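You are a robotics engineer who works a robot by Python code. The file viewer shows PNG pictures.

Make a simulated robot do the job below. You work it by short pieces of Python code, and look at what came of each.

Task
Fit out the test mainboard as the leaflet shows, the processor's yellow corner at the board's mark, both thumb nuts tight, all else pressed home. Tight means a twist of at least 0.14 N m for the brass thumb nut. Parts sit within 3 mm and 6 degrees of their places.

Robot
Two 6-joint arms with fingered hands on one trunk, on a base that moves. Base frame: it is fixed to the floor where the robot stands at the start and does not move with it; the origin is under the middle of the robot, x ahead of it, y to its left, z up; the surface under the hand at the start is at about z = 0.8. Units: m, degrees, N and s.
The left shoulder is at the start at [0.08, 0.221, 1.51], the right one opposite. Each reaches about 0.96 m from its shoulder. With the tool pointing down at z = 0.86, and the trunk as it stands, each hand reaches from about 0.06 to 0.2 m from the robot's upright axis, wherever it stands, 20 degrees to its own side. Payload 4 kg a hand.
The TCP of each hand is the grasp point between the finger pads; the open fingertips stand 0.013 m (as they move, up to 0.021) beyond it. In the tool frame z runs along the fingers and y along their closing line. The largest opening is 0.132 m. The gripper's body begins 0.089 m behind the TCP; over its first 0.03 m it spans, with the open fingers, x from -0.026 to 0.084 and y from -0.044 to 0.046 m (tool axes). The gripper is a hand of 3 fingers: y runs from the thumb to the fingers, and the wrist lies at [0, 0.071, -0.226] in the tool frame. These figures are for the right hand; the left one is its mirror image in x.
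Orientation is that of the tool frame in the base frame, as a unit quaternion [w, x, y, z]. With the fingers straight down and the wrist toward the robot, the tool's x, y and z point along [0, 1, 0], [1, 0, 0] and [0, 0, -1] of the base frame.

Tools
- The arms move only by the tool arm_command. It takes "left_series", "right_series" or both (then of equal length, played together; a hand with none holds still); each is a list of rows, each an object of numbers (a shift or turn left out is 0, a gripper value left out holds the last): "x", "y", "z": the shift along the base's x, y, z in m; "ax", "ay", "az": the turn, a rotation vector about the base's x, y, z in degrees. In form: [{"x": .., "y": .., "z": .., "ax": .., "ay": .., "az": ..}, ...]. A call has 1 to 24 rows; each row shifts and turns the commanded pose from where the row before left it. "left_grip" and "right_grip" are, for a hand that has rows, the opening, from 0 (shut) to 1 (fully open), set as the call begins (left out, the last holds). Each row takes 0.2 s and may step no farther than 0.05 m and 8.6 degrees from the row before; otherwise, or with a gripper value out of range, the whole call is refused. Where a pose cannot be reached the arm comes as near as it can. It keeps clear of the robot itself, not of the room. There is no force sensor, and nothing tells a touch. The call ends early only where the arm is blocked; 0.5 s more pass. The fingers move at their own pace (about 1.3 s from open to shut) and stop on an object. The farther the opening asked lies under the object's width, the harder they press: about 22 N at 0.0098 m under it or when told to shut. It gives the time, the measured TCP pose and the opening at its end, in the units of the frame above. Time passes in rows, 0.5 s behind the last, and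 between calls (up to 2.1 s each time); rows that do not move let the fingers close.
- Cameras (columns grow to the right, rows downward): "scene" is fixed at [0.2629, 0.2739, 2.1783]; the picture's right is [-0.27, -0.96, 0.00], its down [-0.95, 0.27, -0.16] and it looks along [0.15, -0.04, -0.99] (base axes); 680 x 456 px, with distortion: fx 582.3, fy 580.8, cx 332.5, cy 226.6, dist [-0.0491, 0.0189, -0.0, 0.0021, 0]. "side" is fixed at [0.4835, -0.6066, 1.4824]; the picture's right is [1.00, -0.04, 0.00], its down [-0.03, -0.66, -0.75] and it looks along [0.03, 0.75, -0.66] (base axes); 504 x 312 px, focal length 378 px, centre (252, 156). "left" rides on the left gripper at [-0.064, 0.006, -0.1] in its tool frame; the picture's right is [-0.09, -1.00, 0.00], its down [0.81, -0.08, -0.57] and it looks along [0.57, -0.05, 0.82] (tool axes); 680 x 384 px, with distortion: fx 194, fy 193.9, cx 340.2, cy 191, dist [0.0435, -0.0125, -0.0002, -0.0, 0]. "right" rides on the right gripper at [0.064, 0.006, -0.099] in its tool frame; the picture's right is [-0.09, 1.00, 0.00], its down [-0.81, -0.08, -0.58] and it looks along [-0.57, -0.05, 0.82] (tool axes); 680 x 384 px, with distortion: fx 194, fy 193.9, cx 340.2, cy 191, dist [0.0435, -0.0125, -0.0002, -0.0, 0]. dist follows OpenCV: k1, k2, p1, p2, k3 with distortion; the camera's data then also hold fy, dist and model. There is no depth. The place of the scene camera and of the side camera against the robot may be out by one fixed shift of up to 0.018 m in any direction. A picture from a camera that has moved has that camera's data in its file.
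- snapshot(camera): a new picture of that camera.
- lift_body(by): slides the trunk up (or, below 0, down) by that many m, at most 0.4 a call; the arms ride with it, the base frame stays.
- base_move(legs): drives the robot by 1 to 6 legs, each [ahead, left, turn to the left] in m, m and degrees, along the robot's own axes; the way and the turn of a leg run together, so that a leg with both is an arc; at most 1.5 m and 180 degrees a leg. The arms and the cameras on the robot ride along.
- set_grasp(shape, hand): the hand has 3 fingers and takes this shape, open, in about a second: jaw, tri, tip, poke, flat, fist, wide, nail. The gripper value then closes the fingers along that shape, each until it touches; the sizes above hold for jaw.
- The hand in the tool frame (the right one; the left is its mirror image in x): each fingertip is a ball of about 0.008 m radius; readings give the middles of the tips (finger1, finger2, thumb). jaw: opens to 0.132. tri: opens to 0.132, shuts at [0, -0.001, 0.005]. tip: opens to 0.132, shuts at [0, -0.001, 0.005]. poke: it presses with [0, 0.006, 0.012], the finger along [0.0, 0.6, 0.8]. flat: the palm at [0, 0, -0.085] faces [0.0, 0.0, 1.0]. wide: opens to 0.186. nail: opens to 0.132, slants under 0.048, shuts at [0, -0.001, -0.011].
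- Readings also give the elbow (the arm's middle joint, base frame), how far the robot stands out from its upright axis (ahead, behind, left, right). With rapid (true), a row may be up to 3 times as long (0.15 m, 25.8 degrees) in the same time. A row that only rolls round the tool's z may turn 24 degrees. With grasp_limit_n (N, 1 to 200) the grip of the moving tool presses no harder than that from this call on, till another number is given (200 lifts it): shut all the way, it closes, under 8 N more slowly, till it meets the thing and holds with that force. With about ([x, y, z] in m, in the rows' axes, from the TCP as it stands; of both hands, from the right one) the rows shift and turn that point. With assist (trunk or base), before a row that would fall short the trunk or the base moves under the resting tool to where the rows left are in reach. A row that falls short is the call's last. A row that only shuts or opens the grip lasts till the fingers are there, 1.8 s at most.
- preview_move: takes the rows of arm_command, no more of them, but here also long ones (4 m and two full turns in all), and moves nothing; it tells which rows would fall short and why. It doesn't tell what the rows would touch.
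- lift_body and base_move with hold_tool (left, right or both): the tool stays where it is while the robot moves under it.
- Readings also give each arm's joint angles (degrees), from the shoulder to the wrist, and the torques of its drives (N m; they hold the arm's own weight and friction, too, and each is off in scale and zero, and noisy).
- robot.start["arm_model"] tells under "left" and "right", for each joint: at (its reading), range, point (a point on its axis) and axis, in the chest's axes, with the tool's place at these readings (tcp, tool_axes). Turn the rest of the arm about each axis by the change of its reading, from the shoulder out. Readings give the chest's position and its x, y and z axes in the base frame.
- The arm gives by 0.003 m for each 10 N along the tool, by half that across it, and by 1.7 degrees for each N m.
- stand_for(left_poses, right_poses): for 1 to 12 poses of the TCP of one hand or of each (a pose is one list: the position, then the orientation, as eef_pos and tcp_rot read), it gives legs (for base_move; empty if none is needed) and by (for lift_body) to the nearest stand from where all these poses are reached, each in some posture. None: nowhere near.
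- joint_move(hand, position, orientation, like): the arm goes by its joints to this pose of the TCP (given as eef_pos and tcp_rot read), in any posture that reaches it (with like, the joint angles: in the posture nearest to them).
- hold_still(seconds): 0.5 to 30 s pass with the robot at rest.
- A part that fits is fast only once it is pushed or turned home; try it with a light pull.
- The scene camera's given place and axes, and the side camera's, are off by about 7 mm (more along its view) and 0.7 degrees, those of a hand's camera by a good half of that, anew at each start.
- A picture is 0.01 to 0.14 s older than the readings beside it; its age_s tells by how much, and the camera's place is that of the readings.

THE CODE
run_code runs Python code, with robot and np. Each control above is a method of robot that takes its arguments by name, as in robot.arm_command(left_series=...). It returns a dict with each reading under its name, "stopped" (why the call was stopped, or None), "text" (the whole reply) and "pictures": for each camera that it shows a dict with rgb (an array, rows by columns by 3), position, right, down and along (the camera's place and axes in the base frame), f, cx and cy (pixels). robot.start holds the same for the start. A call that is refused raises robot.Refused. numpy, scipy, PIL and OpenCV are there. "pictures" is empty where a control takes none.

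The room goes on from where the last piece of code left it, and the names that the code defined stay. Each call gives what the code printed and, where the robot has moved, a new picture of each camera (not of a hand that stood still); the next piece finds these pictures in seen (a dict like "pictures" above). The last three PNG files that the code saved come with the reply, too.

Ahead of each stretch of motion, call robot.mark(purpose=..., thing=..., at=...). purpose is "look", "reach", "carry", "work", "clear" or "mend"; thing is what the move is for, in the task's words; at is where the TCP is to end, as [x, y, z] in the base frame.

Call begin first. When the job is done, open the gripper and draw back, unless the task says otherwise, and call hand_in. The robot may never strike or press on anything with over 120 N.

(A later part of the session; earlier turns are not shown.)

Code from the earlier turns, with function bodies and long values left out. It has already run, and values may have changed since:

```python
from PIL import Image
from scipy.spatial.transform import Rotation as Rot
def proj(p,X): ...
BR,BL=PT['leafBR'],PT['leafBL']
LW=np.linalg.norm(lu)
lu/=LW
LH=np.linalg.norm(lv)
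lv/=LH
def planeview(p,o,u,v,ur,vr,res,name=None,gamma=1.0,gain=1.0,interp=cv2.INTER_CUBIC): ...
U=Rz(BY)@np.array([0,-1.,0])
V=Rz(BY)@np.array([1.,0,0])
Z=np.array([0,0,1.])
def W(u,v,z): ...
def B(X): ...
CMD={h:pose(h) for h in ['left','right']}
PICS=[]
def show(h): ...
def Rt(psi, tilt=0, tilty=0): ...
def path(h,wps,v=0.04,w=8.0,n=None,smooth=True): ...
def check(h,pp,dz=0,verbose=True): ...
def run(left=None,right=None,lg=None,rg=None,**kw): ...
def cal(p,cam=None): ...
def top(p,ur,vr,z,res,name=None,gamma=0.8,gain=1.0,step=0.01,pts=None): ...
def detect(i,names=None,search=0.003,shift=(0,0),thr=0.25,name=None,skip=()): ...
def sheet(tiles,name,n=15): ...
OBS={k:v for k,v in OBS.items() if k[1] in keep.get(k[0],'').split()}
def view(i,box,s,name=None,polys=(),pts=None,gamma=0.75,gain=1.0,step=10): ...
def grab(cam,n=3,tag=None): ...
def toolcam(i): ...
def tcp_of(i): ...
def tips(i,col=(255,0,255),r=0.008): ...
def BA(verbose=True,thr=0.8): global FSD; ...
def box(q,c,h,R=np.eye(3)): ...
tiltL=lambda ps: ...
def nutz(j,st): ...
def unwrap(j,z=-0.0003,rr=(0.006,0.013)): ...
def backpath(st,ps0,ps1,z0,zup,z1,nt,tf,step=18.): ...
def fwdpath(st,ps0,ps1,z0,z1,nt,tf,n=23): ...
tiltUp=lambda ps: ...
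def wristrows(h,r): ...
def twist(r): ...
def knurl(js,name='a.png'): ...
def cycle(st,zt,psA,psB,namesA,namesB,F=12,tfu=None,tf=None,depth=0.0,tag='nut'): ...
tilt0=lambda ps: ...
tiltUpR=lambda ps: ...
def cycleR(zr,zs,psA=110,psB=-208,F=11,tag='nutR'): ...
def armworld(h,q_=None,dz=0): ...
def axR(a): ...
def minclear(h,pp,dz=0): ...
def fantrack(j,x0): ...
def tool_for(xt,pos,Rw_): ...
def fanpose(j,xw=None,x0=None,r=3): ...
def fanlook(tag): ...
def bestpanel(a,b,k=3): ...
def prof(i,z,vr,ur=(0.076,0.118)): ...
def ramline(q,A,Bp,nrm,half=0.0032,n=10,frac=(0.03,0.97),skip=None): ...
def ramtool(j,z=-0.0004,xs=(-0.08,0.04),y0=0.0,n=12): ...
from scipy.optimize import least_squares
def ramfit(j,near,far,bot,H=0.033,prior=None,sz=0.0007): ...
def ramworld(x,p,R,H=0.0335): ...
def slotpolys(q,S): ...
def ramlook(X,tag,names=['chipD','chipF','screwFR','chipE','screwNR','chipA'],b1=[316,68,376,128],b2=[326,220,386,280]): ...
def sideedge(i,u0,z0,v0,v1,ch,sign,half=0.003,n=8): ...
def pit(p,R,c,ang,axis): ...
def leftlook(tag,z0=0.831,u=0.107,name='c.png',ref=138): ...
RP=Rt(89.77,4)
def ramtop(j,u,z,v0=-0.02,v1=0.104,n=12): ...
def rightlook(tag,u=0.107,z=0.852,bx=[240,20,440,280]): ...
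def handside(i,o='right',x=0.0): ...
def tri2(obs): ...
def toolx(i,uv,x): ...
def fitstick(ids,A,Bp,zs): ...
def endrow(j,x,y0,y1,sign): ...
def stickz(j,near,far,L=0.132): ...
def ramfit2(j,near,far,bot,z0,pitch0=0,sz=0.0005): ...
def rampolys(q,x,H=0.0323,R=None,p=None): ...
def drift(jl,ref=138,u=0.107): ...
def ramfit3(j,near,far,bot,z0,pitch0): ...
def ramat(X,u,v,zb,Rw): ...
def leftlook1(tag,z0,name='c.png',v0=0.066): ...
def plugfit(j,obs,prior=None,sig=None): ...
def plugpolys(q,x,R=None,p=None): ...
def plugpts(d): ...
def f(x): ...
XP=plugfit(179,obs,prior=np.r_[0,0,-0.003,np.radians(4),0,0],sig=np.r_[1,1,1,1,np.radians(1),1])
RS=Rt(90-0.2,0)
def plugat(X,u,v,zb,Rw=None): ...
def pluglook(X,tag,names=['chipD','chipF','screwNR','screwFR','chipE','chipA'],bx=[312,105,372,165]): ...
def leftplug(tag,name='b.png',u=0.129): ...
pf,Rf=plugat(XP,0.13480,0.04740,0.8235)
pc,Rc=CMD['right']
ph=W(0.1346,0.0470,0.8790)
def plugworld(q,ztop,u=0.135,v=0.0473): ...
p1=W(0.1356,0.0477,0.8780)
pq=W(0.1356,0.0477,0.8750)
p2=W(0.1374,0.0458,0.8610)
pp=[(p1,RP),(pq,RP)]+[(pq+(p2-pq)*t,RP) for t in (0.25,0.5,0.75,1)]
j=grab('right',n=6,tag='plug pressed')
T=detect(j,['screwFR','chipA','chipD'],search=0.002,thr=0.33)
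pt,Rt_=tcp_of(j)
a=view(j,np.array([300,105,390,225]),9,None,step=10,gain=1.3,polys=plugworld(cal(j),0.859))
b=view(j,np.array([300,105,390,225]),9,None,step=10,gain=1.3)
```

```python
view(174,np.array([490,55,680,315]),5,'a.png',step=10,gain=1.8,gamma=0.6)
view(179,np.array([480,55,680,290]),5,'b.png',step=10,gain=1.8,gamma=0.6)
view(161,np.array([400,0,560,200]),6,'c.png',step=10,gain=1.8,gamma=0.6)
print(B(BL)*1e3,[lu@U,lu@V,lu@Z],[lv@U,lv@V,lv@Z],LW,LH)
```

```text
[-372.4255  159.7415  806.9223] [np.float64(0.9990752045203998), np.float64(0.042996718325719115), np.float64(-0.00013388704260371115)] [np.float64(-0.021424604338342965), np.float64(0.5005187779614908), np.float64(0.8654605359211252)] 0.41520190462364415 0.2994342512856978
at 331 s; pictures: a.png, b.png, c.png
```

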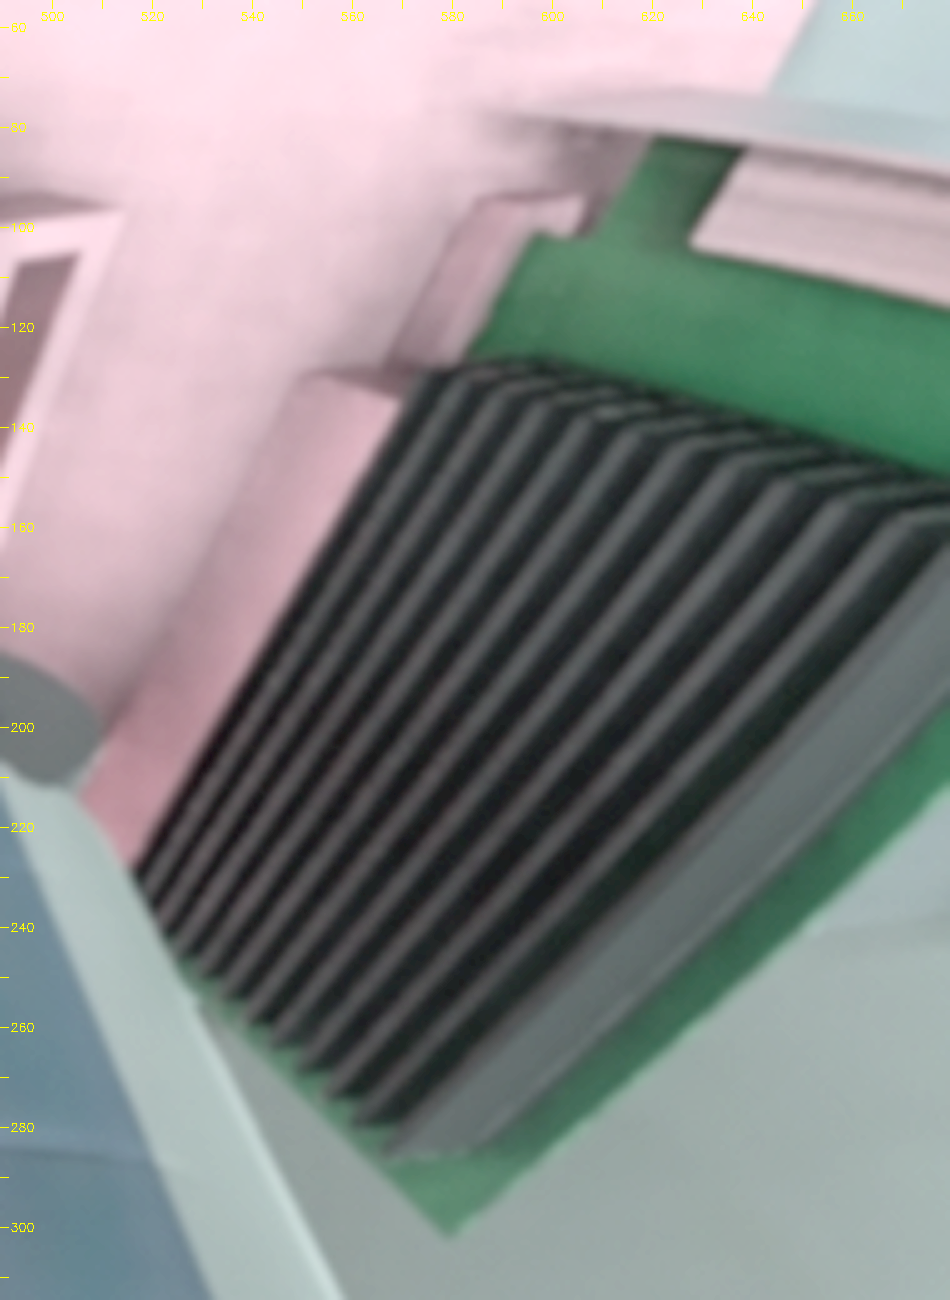

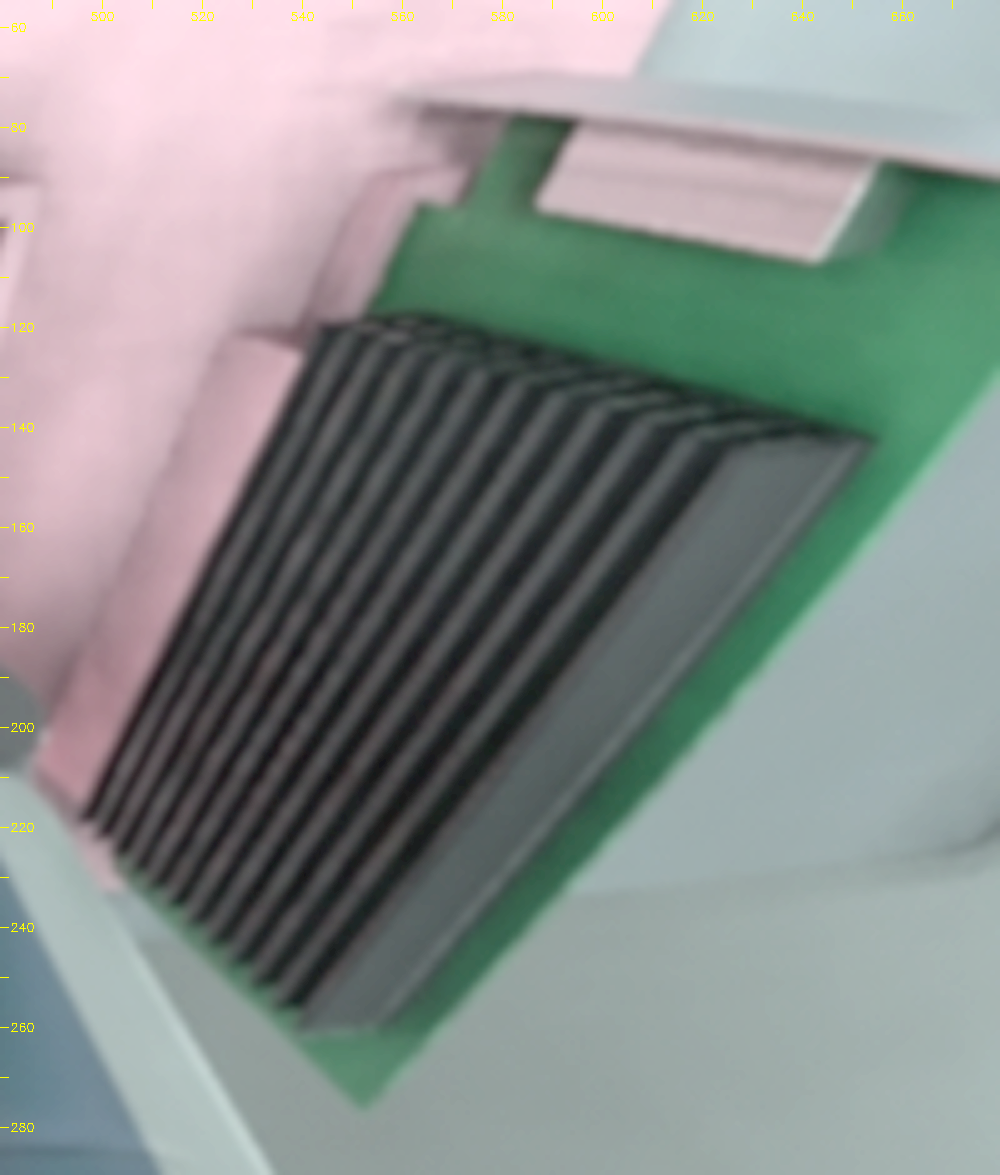

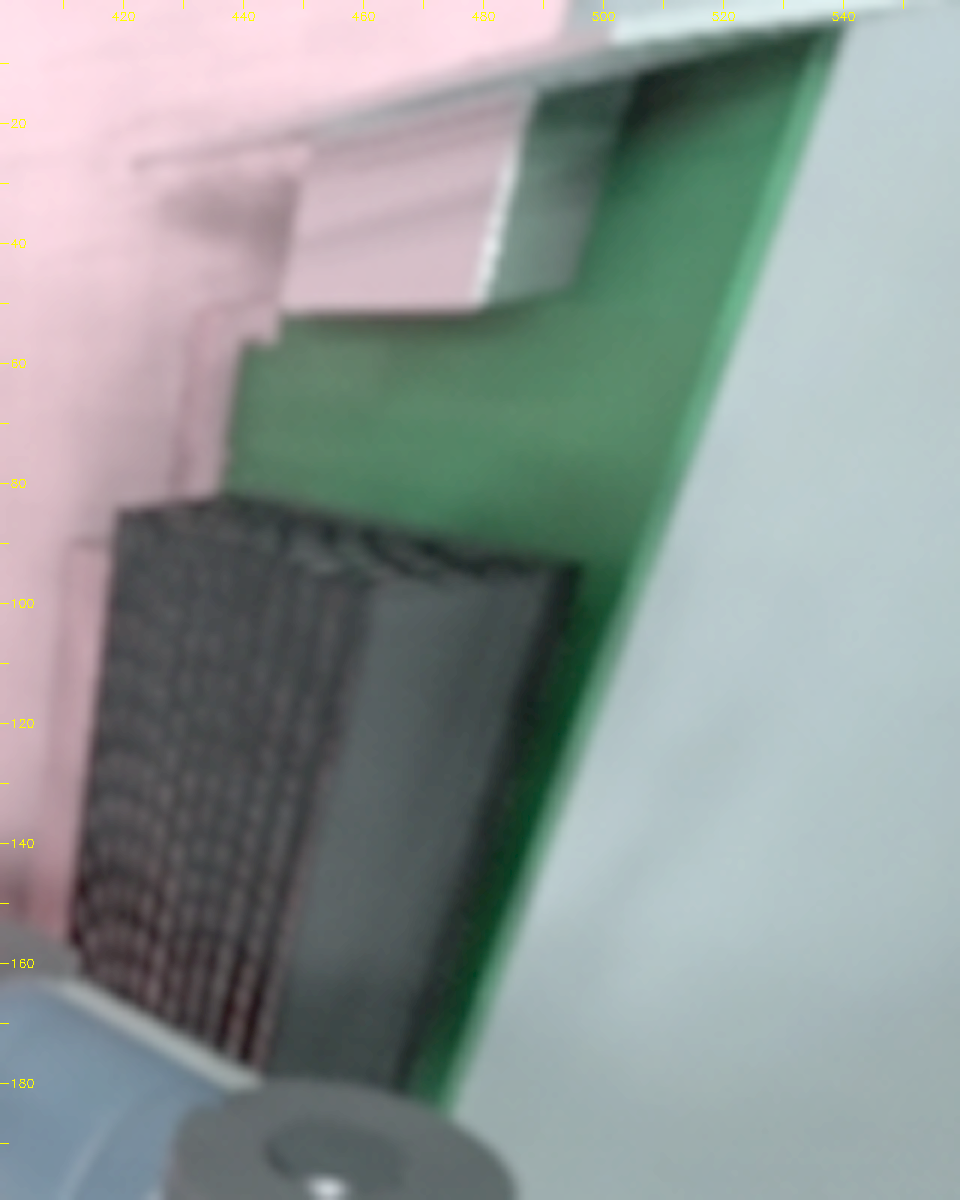

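```python
CO={'ftnl':{132:(529,120),133:(171,294.5),152:(148.5,279),179:(625.5,143.5),161:(461.5,98)},
'ftbl':{132:(559.5,118),133:(181.5,303.5),152:(162,288.5),179:(655.5,142),161:(496.5,93.5)},
'fbnl':{132:(469.5,103.5),133:(200,249.5),152:(186,232.5),179:(543.5,119.5),174:(574.5,128.5),161:(419,84.7)},
'ftnr':{133:(59.5,314),152:(28.5,298),179:(538.5,260.5),174:(566,285.5)},
'ftbr':{179:(556,260.5),174:(585,285.5)},
'ptr':{133:(53,329.5),152:(23,315.5),179:(552.5,276.5),174:(579.5,302.5)},
'ptl':{132:(609.5,51.5),161:(540,4)},
'btn':{132:(584.5,52),152:(177,285),161:(501.5,6)},
'btf':{132:(633.5,46.5),152:(190,296.5)},
'bbn':{132:(477,52.5),179:(557,74),174:(587,77),161:(421,26.5)},
'ptrn':{132:(545.5,79.5),133:(203,285.5),152:(186,269.5),179:(643,107),161:(480,51)},
'pbrn':{132:(502,75.5),179:(586.5,96),174:(627,103.5),161:(446,52)},
'step':{132:(496,78.5),179:(571.5,95.5),174:(608,102.5),161:(445.5,57)},
'tab':{132:(489.5,77.5),179:(563,95.5),174:(596,101.5),161:(440,56.5)},
'pbl':{132:(503,54.5),179:(581,77.5),174:(620,82)},
}
ids=[132,133,152,161,174,179]; Q0={i:cal(i) for i in ids}; names=list(CO)
X0=np.array([W(*(tri2(CO[k])[0]/1e3)) for k in names])
def qadj(q,dp):
    q=dict(q); Q=Rot.from_rotvec(dp[3:]).as_matrix(); q['position']=q['position']+dp[:3]
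    for k in('right','down','along'): q[k]=Q@q[k]
    return q
def f(x):
    X=x[:3*len(names)].reshape(-1,3); D=x[3*len(names):].reshape(-1,6); r=[]
    qs={i:qadj(Q0[i],D[n]) for n,i in enumerate(ids)}
    for k,Xk in zip(names,X):
        for i,uv in CO[k].items(): r+=list((proj(qs[i],Xk)-uv)/0.6)
    return np.r_[r,(D[:,:3]/0.0006).ravel(),(D[:,3:]/np.radians(0.2)).ravel()]
s=least_squares(f,np.r_[X0.ravel(),np.zeros(6*len(ids))],loss='soft_l1',x_scale=1e-3); print(np.sqrt(np.mean(s.fun**2)))
CX={k:B(X) for k,X in zip(names,s.x[:3*len(names)].reshape(-1,3))}
c,sn=np.cos(np.radians(3.0)),np.sin(np.radians(3.0))
for k,X in CX.items():
    d=X-CX['ftbl']; print(k,np.round(X*1e3,1),' local',np.round(np.array([d[0]*c+d[1]*sn,-d[0]*sn+d[1]*c,d[2]])*1e3,1))
cands=[]
for p in PICS:
    if p['cam'] in('left','right'):
        q=cal(p['id']); X=W(-0.016,0.114,0.828)
        uv=proj(q,np.array([X-U*0.05,X+U*0.05])); d=X-q['position']
        if (uv>5).all() and (uv[:,0]<675).all() and (uv[:,1]<379).all() and d@q['along']>0:
            cands.append((p['id'],p['cam'],p['tag'],round(np.linalg.norm(proj(q,X+V*0.001)-proj(q,X)),2),round(np.linalg.norm(proj(q,X+U*0.001)-proj(q,X)),2),np.round(B(q['position'])*1e3)))
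for c_ in sorted(cands,key=lambda c:-c[3]*c[4])[:30]: print(c_)
```

```text
1.0657075438922055
ftnl [260.6 109.9 869.7]  local [ -0.2 -14.9  -0.4]
ftbl [260.  124.8 870.1]  local [0. 0. 0.]
fbnl [261.  110.1 822.3]  local [  0.2 -14.8 -47.8]
ftnr [359.  115.9 869.9]  local [ 98.4 -14.   -0.2]
ftbr [359.3 129.1 870.8]  local [99.3 -0.9  0.7]
ptr [376.7 132.8 874.2]  local [116.9   1.9   4.1]
ptl [232.5 125.2 873.9]  local [-27.5   1.9   3.8]
btn [232.8 107.8 879.9]  local [-28.1 -15.5   9.8]
btf [231.3 124.5 881.7]  local [-28.7   1.2  11.6]
bbn [232.7 108.3 816.1]  local [-28.2 -15.1 -54. ]
ptrn [244.5 118.9 859.3]  local [-15.8  -5.1 -10.8]
pbrn [244.4 117.2 833.2]  local [-16.1  -6.8 -36.9]
step [247.3 124.9 819.1]  local [-12.8   0.8 -51. ]
tab [247.4 124.2 813.7]  local [-12.6   0.1 -56.4]
pbl [235.7 123.9 819.3]  local [-24.4   0.4 -50.7]
(86, 'left', 'nut regrip', np.float64(2.26), np.float64(1.45), array([-104.,   40.,  962.]))
(78, 'left', 'nut2 regrip', np.float64(2.21), np.float64(1.43), array([-104.,   41.,  965.]))
(124, 'right', 'fan pressed', np.float64(1.58), np.float64(1.64), array([-70.,   3., 960.]))
(123, 'right', 'fan down', np.float64(1.57), np.float64(1.63), array([-70.,   2., 962.]))
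(125, 'right', 'fan pull', np.float64(1.56), np.float64(1.62), array([-70.,   2., 963.]))
(122, 'right', 'fan above pins', np.float64(1.49), np.float64(1.56), array([-69.,   2., 970.]))
(90, 'left', 'nut tight b', np.float64(1.25), np.float64(1.7), array([  5., -12., 959.]))
(121, 'right', 'fan over pins', np.float64(1.42), np.float64(1.48), array([-72.,   2., 975.]))
(91, 'left', 'nut tight c', np.float64(1.13), np.float64(1.59), array([  3., -18., 958.]))
(46, 'left', 'hs hover', np.float64(1.25), np.float64(1.43), array([-206.,   -1.,  983.]))
(92, 'left', 'nut tight d', np.float64(1.08), np.float64(1.55), array([  1., -20., 958.]))
(42, 'left', 'bat low', np.float64(1.02), np.float64(1.49), array([-26.,  13., 919.]))
(87, 'left', 'nut stroke', np.float64(1.34), np.float64(1.12), array([-114.,    4.,  960.]))
(44, 'left', 'bat press', np.float64(1.01), np.float64(1.48), array([-22.,  14., 918.]))
(41, 'left', 'bat over holder', np.float64(1.03), np.float64(1.43), array([-26.,  16., 927.]))
(83, 'left', 'nut stroke', np.float64(1.33), np.float64(1.1), array([-116.,    4.,  961.]))
(85, 'left', 'nut stroke', np.float64(1.32), np.float64(1.1), array([-116.,    4.,  961.]))
(43, 'left', 'bat released', np.float64(1.0), np.float64(1.41), array([-26.,  14., 928.]))
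(118, 'right', 'fan around', np.float64(1.29), np.float64(1.01), array([175., 312., 908.]))
(0, 'left', 'start', np.float64(1.25), np.float64(1.04), array([  16.,  157., 1133.]))
(119, 'right', 'fan shut', np.float64(1.28), np.float64(0.99), array([176., 311., 909.]))
(81, 'left', 'knurl b', np.float64(1.2), np.float64(1.05), array([-117.,   -3.,  961.]))
(182, 'right', 'plug in', np.float64(0.96), np.float64(1.14), array([139., -14., 957.]))
(45, 'left', 'bat done', np.float64(0.92), np.float64(1.18), array([-25.,  12., 960.]))
(75, 'left', 'nut2 turn2', np.float64(1.06), np.float64(1.0), array([-114.,  -13.,  962.]))
(79, 'left', 'nut2 stroke2', np.float64(1.05), np.float64(1.0), array([-114.,  -13.,  962.]))
(80, 'left', 'knurl a', np.float64(1.05), np.float64(1.0), array([-114.,  -14.,  962.]))
(77, 'left', 'nut2 pull', np.float64(1.05), np.float64(0.99), array([-114.,  -12.,  966.]))
(186, 'right', 'plug pressed', np.float64(0.92), np.float64(1.11), array([138., -19., 963.]))
(154, 'right', 'ramA press1', np.float64(0.9), np.float64(1.13), array([107., -14., 959.]))
at 331 s; pictures: none, as the robot has not moved
```

```python
ids=[86,124,122,90,42,0,182,154]
print([ (i,[k for (a,k) in OBS if a==i]) for i in ids])
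ims=[top(i,(-0.1,0.05),(0.102,0.128),0.8275,0.00012,None,gamma=0.7,gain=1.3,step=0.002) for i in ids]
Image.fromarray(np.vstack(ims)).save('a.png')
top(0,(-0.13,0.16),(0.04,0.19),0.82,0.0002,'b.png')
# leaflet final panels
i=0
planeview(cal(48) if False else cal(0),BL,lu,lv,(0.0,0.415),(0.0,0.11),0.00025,'c.png',0.8,1.0);
```

```text
[(86, ['chipA', 'chipB', 'chipC', 'cap1', 'cap2', 'cap3', 'cap4', 'cap5']), (124, ['chipA', 'chipB', 'chipC', 'cap0', 'cap1', 'cap2', 'cap3']), (122, ['chipA', 'chipB', 'chipC', 'cap0', 'cap1', 'cap2', 'cap3']), (90, ['screwFL', 'cap0', 'cap1', 'cap2', 'cap3']), (42, ['screwFL', 'screwFR', 'chipB', 'hsR']), (0, ['screwFL', 'chipA', 'chipB', 'bhold', 'fan', 'hsR', 'smatFR', 'nut1', 'pcil', 'leafBL', 'chipC']), (182, ['screwFR', 'chipA']), (154, ['screwFR', 'chipA'])]
at 331 s; pictures: a.png, b.png, c.png
```

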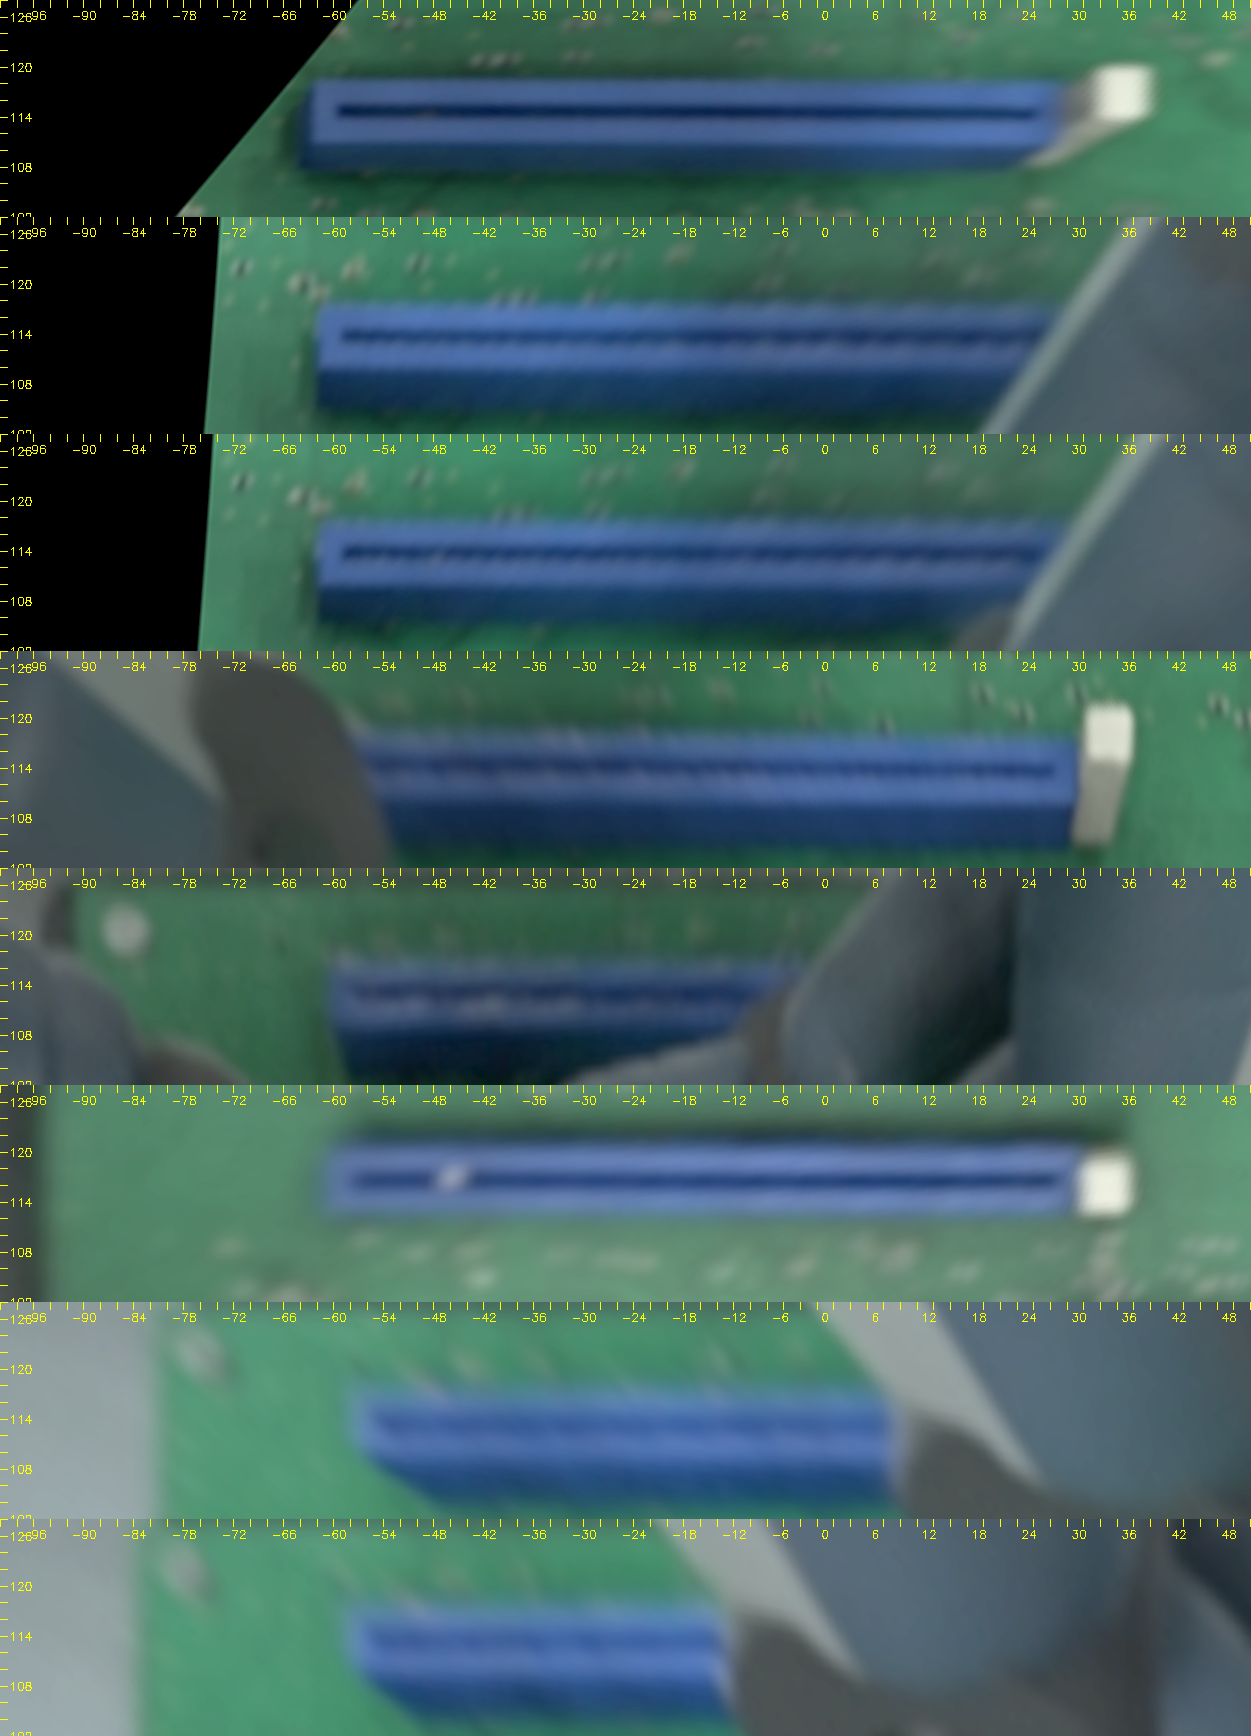

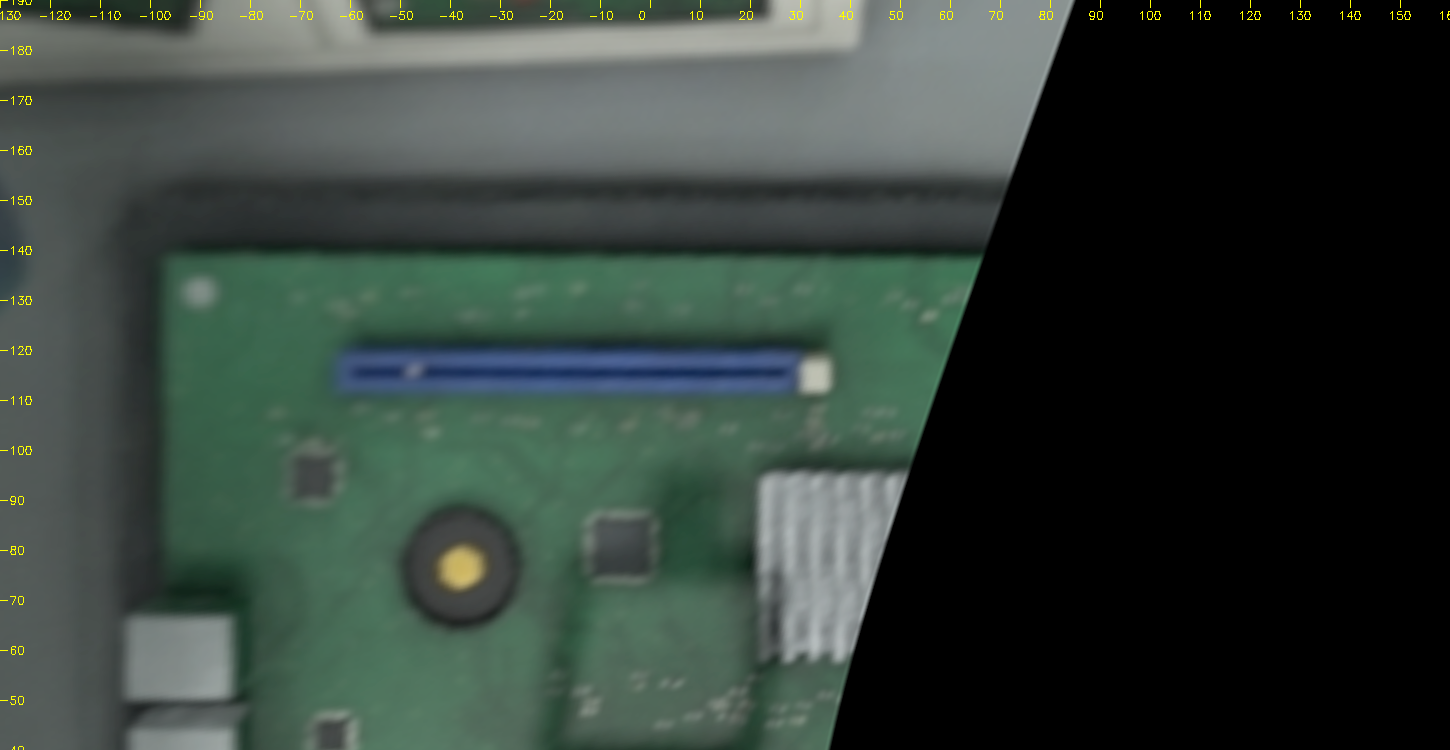

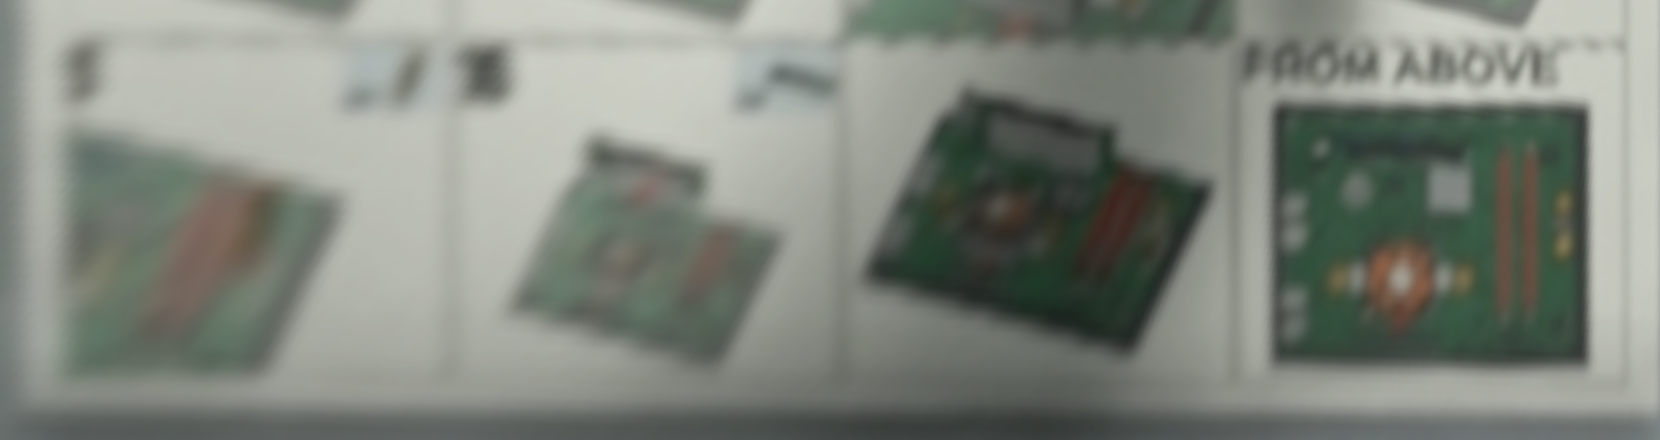

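```python
pc,Rc=CMD['right']
RG=Rt(3.0,3)
pg=W(0.2925,0.1195,0.8655)
l1=[(W(0.1358,0.046,0.8700),RP),(W(0.1355,0.046,0.882),RP)]
wps=[(W(0.155,0.054,0.896),Rt(78,5)),(W(0.235,0.088,0.907),Rt(30,8)),(W(0.285,0.116,0.900),Rt(6,7)),(pg+Z*0.020,Rt(3,4.5)),(pg,RG)]
CMD['right']=l1[-1]; pp=path('right',wps,v=[0.03,0.035,0.03,0.015,0.009],w=8.2); CMD['right']=(pc,Rc)
ok=check('right',l1+pp)
if ok:
    robot.mark(purpose='clear',thing='power plug',at=list(l1[-1][0]))
    r=run(right=l1)
    robot.mark(purpose='reach',thing='graphics card',at=list(pg))
    r=run(right=pp,rg=0.215); show('right')
    j=grab('right',n=6,tag='at card')
    view(j,np.array([260,20,440,300]),4,'a.png',step=10,gain=1.7,polys=tips(j))
    jl=leftplug('plug done'); print(j)
```

```text
right n 17 ok min [ -25.   -2.   56.  -32. -114.  -65.] max [  7.  17.  85.  -7. -95. -11.] end [   7.   17.   56.   -7. -110.  -11.] e 0.0000
right t 335.0 uvz [0.2939 0.1191 0.8658] psi 2.9 zax [-0.0011  0.0516] w 0.0282 
   meas-cmd mm [ 1.4 -0.4  0.3] rot [-0.1   0.01 -0.07] q [7.2, 16.5, 0.0, 56.9, -6.6, -109.8, -10.4] tq [1.43, 18.71, 1.92, 6.18, -0.23, -0.82, -0.21] 
   tips [[0.0124, 0.0215, 0.005], [-0.0119, 0.0217, 0.005], [-0.0002, -0.0225, 0.0042]] chest [0.2089, -0.0084, 1.5786]
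189 drift (np.float32(-0.087360755), np.float32(-0.38339615))
188
at 335 s; pictures: scene, right, side, a.png, b.png
```

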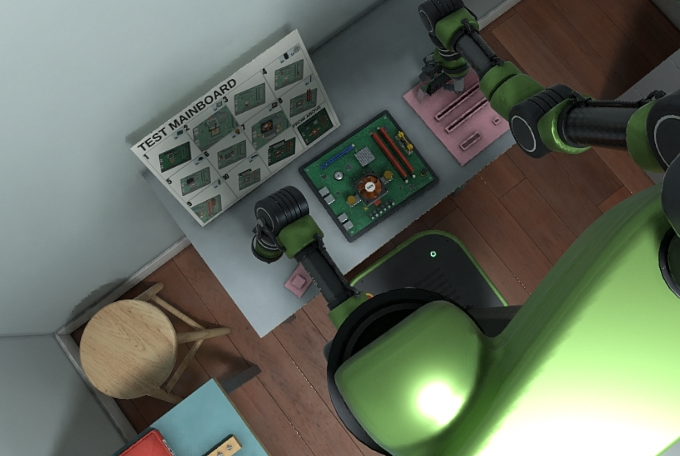

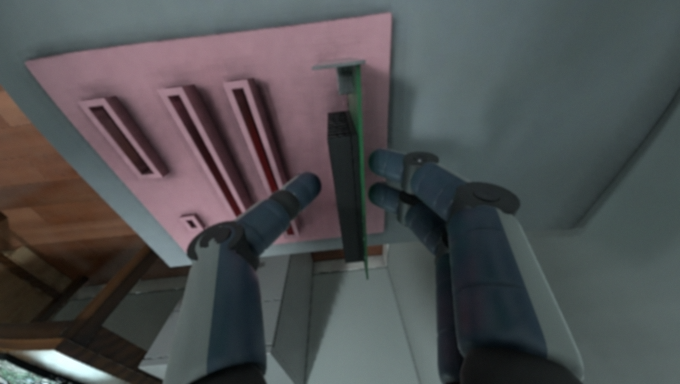

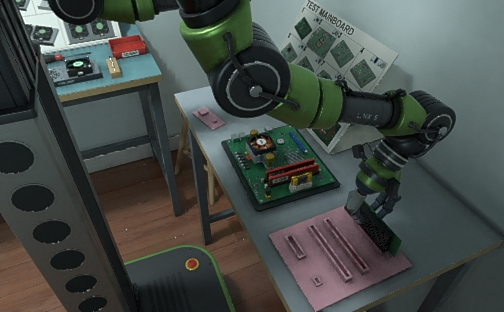

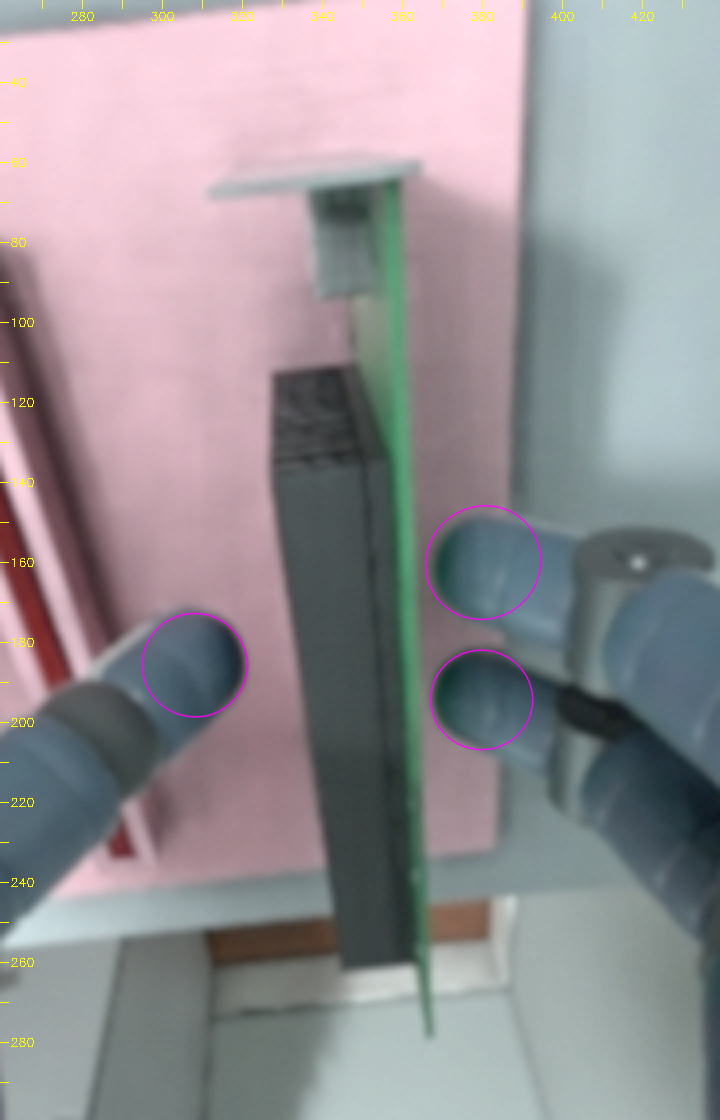

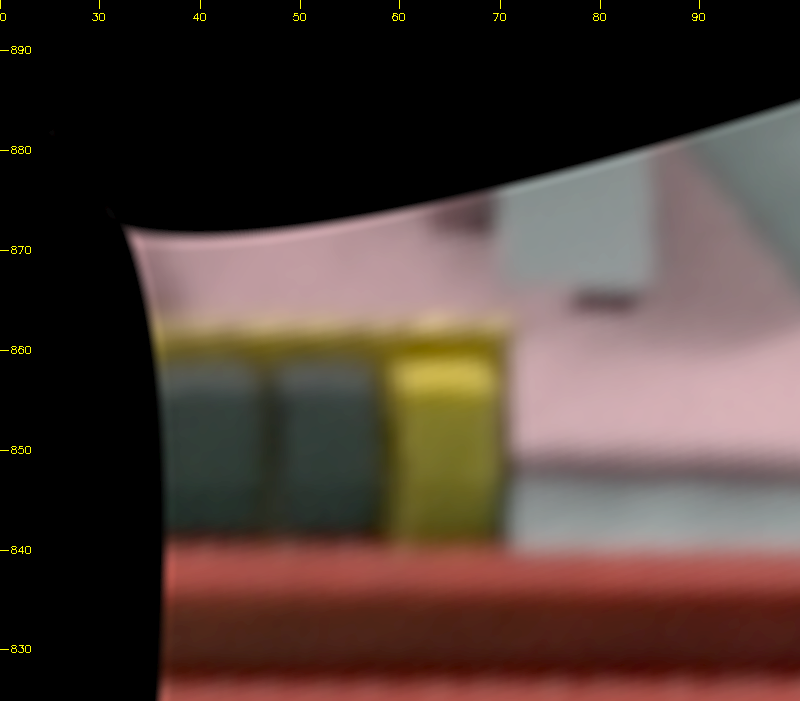

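```python
def cardzoom(j,name,P=(),gain=1.9):
    a=view(j,np.array([300,48,372,148]),11,None,step=5,gain=gain,polys=P); b=view(j,np.array([325,195,385,295]),11,None,step=5,gain=gain,polys=P)
    Image.fromarray(np.hstack([a,b])).save(name)
cardzoom(188,'a.png')
```

```text
at 335 s; pictures: a.png
```

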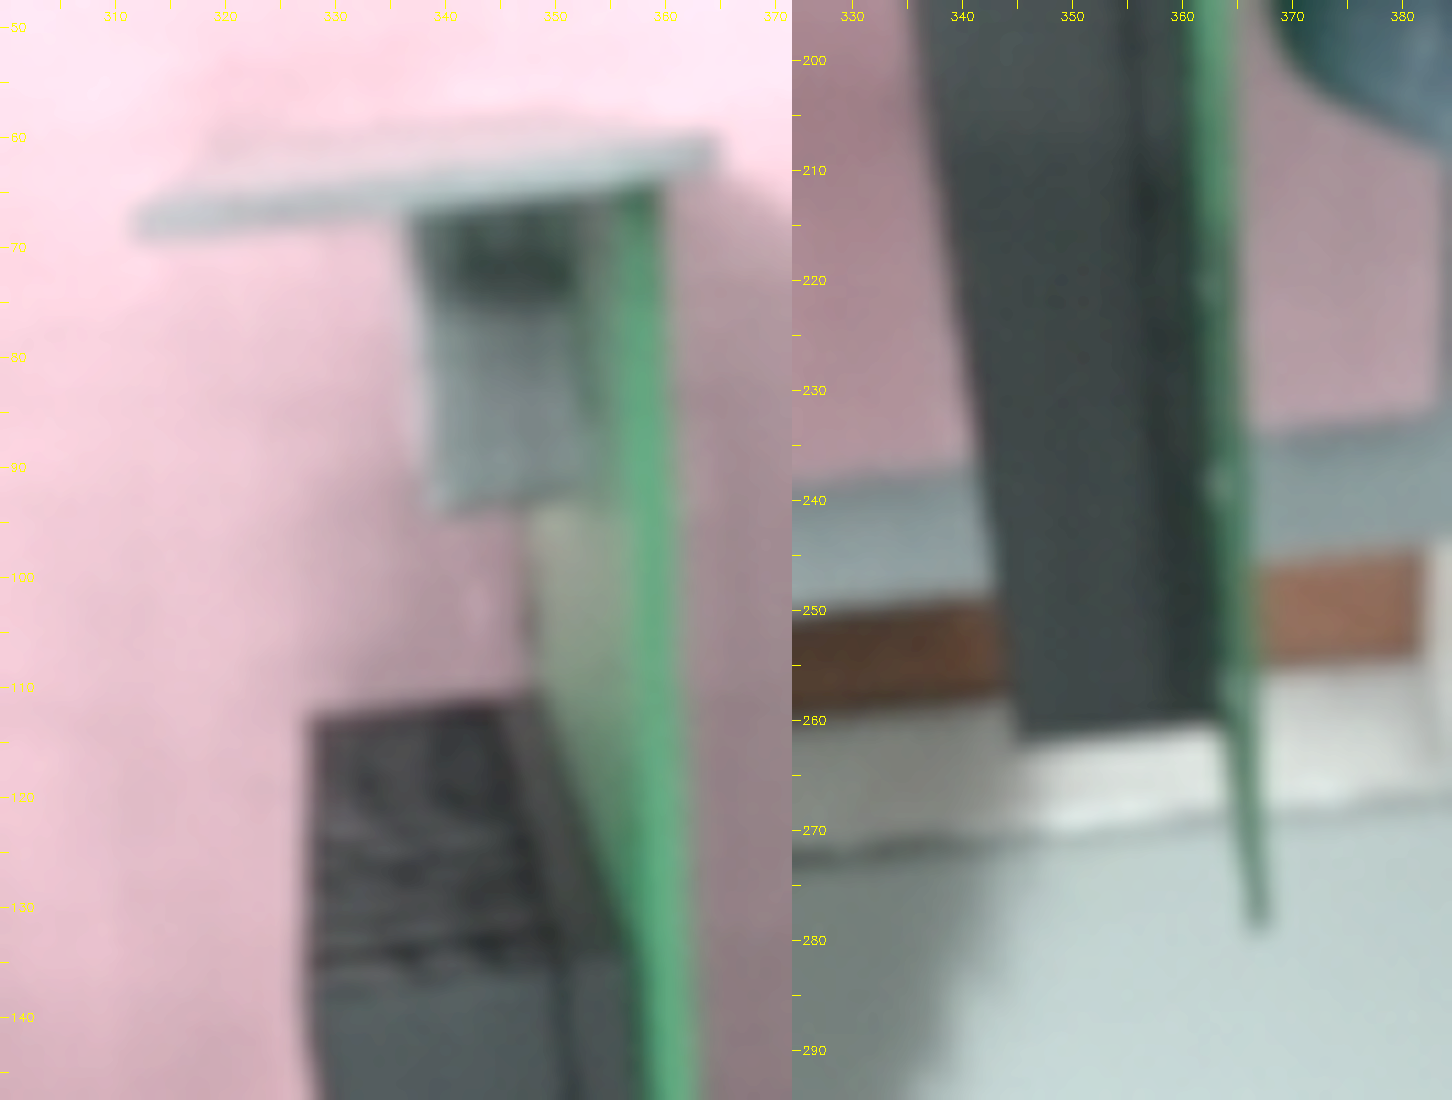

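```python
def cardpts(d):
    T,Hf,Lf,xl,xr,zt,bn,bf,bz,bb,px,py,pz1,pz2,sx,sz,tz=d
    L={'ftnl':(0,-T,0),'ftbl':(0,0,0),'fbnl':(0,-T,-Hf),'fbbl':(0,0,-Hf),'ftnr':(Lf,-T,0),'ftbr':(Lf,0,0),'ptl':(xl,0.0008,zt),'ptr':(xr,0.0008,zt),
       'btn':(xl-0.0005,bn,bz),'btf':(xl-0.0005,bf,bz),'bbn':(xl-0.0005,bn,bb),'ptrn':(px,py,pz1),'pbrn':(px,py,pz2),'step':(sx,0,sz),'tab':(sx,0,tz),'pbl':(xl+0.002,0,sz)}
    return {k:np.array([-v[0],v[1],-v[2]]) for k,v in L.items()}
CO2={}
for k,o in CO.items():
    for i,uv in o.items():
        if k!='pbl': CO2.setdefault(i,{})[k]=uv
CO2[188]={'ftnl':(327.2,138),'ftbl':(357.3,135),'fbnl':(327.5,112.5),'fbbl':(348.5,110.3),'ftnr':(345,262),'ftbr':(364,260.3),'ptl':(357.5,64.2),'ptr':(366.8,279.2),'btn':(311.5,67.8),'btf':(364.8,61),'ptrn':(338.3,94.6)}
ids=list(CO2); Q0={i:cal(i) for i in ids}
d0=np.array([14.8,47.7,99,-27.6,117,4,-15.3,3,10,-54,-16,-6.3,-10.8,-36.9,-12.7,-51,-56.4])*1e-3
def f(x):
    c=W(*x[:3]); Rw=Rt(np.degrees(x[3]),np.degrees(x[4])); P=cardpts(x[5:22]); r=[]
    for n,i in enumerate(ids):
        dp=x[22+6*n:28+6*n]; q=qadj(Q0[i],dp)
        r+=list((proj(q,np.array([P[k] for k in CO2[i]])@Rw.T+c)-np.array(list(CO2[i].values()))).ravel()/(0.4 if i==188 else 0.7)); r+=list(dp[:3]/0.0007)+list(dp[3:]/np.radians(0.2))
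    return np.array(r)
s=least_squares(f,np.r_[0.26,0.1248,0.870,0.052,0,d0,np.zeros(6*len(ids))],loss='soft_l1',x_scale=1e-3)
print('origin',s.x[:3]*1e3,'yaw,tilt',np.degrees(s.x[3:5]),'\ndims',dict(zip('T,Hf,Lf,xl,xr,zt,bn,bf,bz,bb,px,py,pz1,pz2,sx,sz,tz'.split(','),np.round(s.x[5:22]*1e3,2).tolist())),'rms',np.sqrt(np.mean(s.fun**2)))
CD=s.x[5:22].copy(); CM=cardpts(CD)
def cardfit(j,obs,x0):
    q=toolcam(j); M=np.array([CM[k] for k in obs]); uv=np.array(list(obs.values()),float)
    f=lambda x:(proj(q,M@Rot.from_rotvec(x[3:]).as_matrix().T+x[:3])-uv).ravel()
    s=least_squares(f,x0); print('card in tool mm',np.round(s.x[:3]*1e3,2),'deg',np.round(np.degrees(s.x[3:]),2),'res',np.round(s.fun,1)); return s.x
XC=cardfit(188,CO2[188],np.r_[0.032,0.007,-0.005,0.05,0,0])
Rm=Rot.from_rotvec(XC[3:]).as_matrix()
print('grip centre in tool',np.round((XC[:3]+Rm@np.array([-0.032,(-CD[0]+0.0016)/2,0.009]))*1e3,2))
```

```text
origin [260.5103 125.4053 869.7685] yaw,tilt [3.1105 0.1272] 
dims {'T': 14.65, 'Hf': 48.15, 'Lf': 98.73, 'xl': -28.06, 'xr': 116.16, 'zt': 4.85, 'bn': -15.87, 'bf': 2.8, 'bz': 10.35, 'bb': -53.32, 'px': -16.42, 'py': -6.84, 'pz1': -9.02, 'pz2': -36.91, 'sx': -12.97, 'sz': -50.24, 'tz': -56.57} rms 1.0859876840334217
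card in tool mm [32.11  8.72 -4.7 ] deg [ 2.75  0.26 -0.12] res [-0.4  0.   0.1 -0.6 -0.2  0.4  0.3  0.  -0.   0.3 -0.  -0.  -0.1 -0.9 -0.1 -0.2 -0.2  0.5  0.3  0.5  0.3 -0. ]
grip centre in tool [0.14 1.83 4.13]
at 335 s; pictures: none, as the robot has not moved
```

```python
pc,Rc=CMD['right']
p1=pc+Rc[:,1]*0.0021-Z*0.0002
r=run(right=[(p1,Rc)],rg=0.17)
r=run(right=[(p1,Rc),(p1,Rc)],rg=0.0,grasp_limit_n=22); show('right')
j=grab('right',n=6,tag='card gripped'); print(j)
def cardpolys(q,x,R=None,p=None):
    Rm=Rot.from_rotvec(x[3:]).as_matrix(); c=x[:3]
    if R is not None: Rm=R@Rm; c=p+R@c
    T,Hf,Lf,xl,xr,zt,bn,bf,bz,bb,px,py,pz1,pz2,sx,sz,tz=CD
    def b(x0,x1,y0,y1,z0,z1,col): return (box(q,c+Rm@np.array([-(x0+x1)/2,(y0+y1)/2,-(z0+z1)/2]),[abs(x1-x0)/2,abs(y1-y0)/2,abs(z1-z0)/2],Rm),col)
    return [b(0,Lf,-T,0,-Hf,0,(255,255,0)),b(xl,xr,0,0.0016,sz,zt,(255,0,0)),b(xl-0.001,xl,bn,bf,bb,bz,(0,0,255)),b(xl,px,py,0,pz2,pz1,(255,0,255)),b(sx,sx+0.0845,0,0.0016,-0.0643,sz,(0,255,255))]
cardzoom(j,'a.png')
```

```text
right t 337.8 uvz [0.2924 0.1215 0.8659] psi 2.9 zax [-0.0011  0.0516] w 0.0145 
   meas-cmd mm [ 0.  -0.1  0.5] rot [-0.1   0.01 -0.07] q [7.2, 16.8, 0.0, 56.4, -6.5, -109.6, -10.4] tq [1.05, 18.23, 2.7, 6.69, -0.13, -1.31, -0.23] 
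   tips [[0.0121, 0.0145, 0.0047], [-0.0122, 0.0149, 0.0049], [0.0005, -0.0137, 0.0029]] chest [0.2091, -0.0084, 1.5785]
190
at 338 s; pictures: scene, right, side, a.png
```

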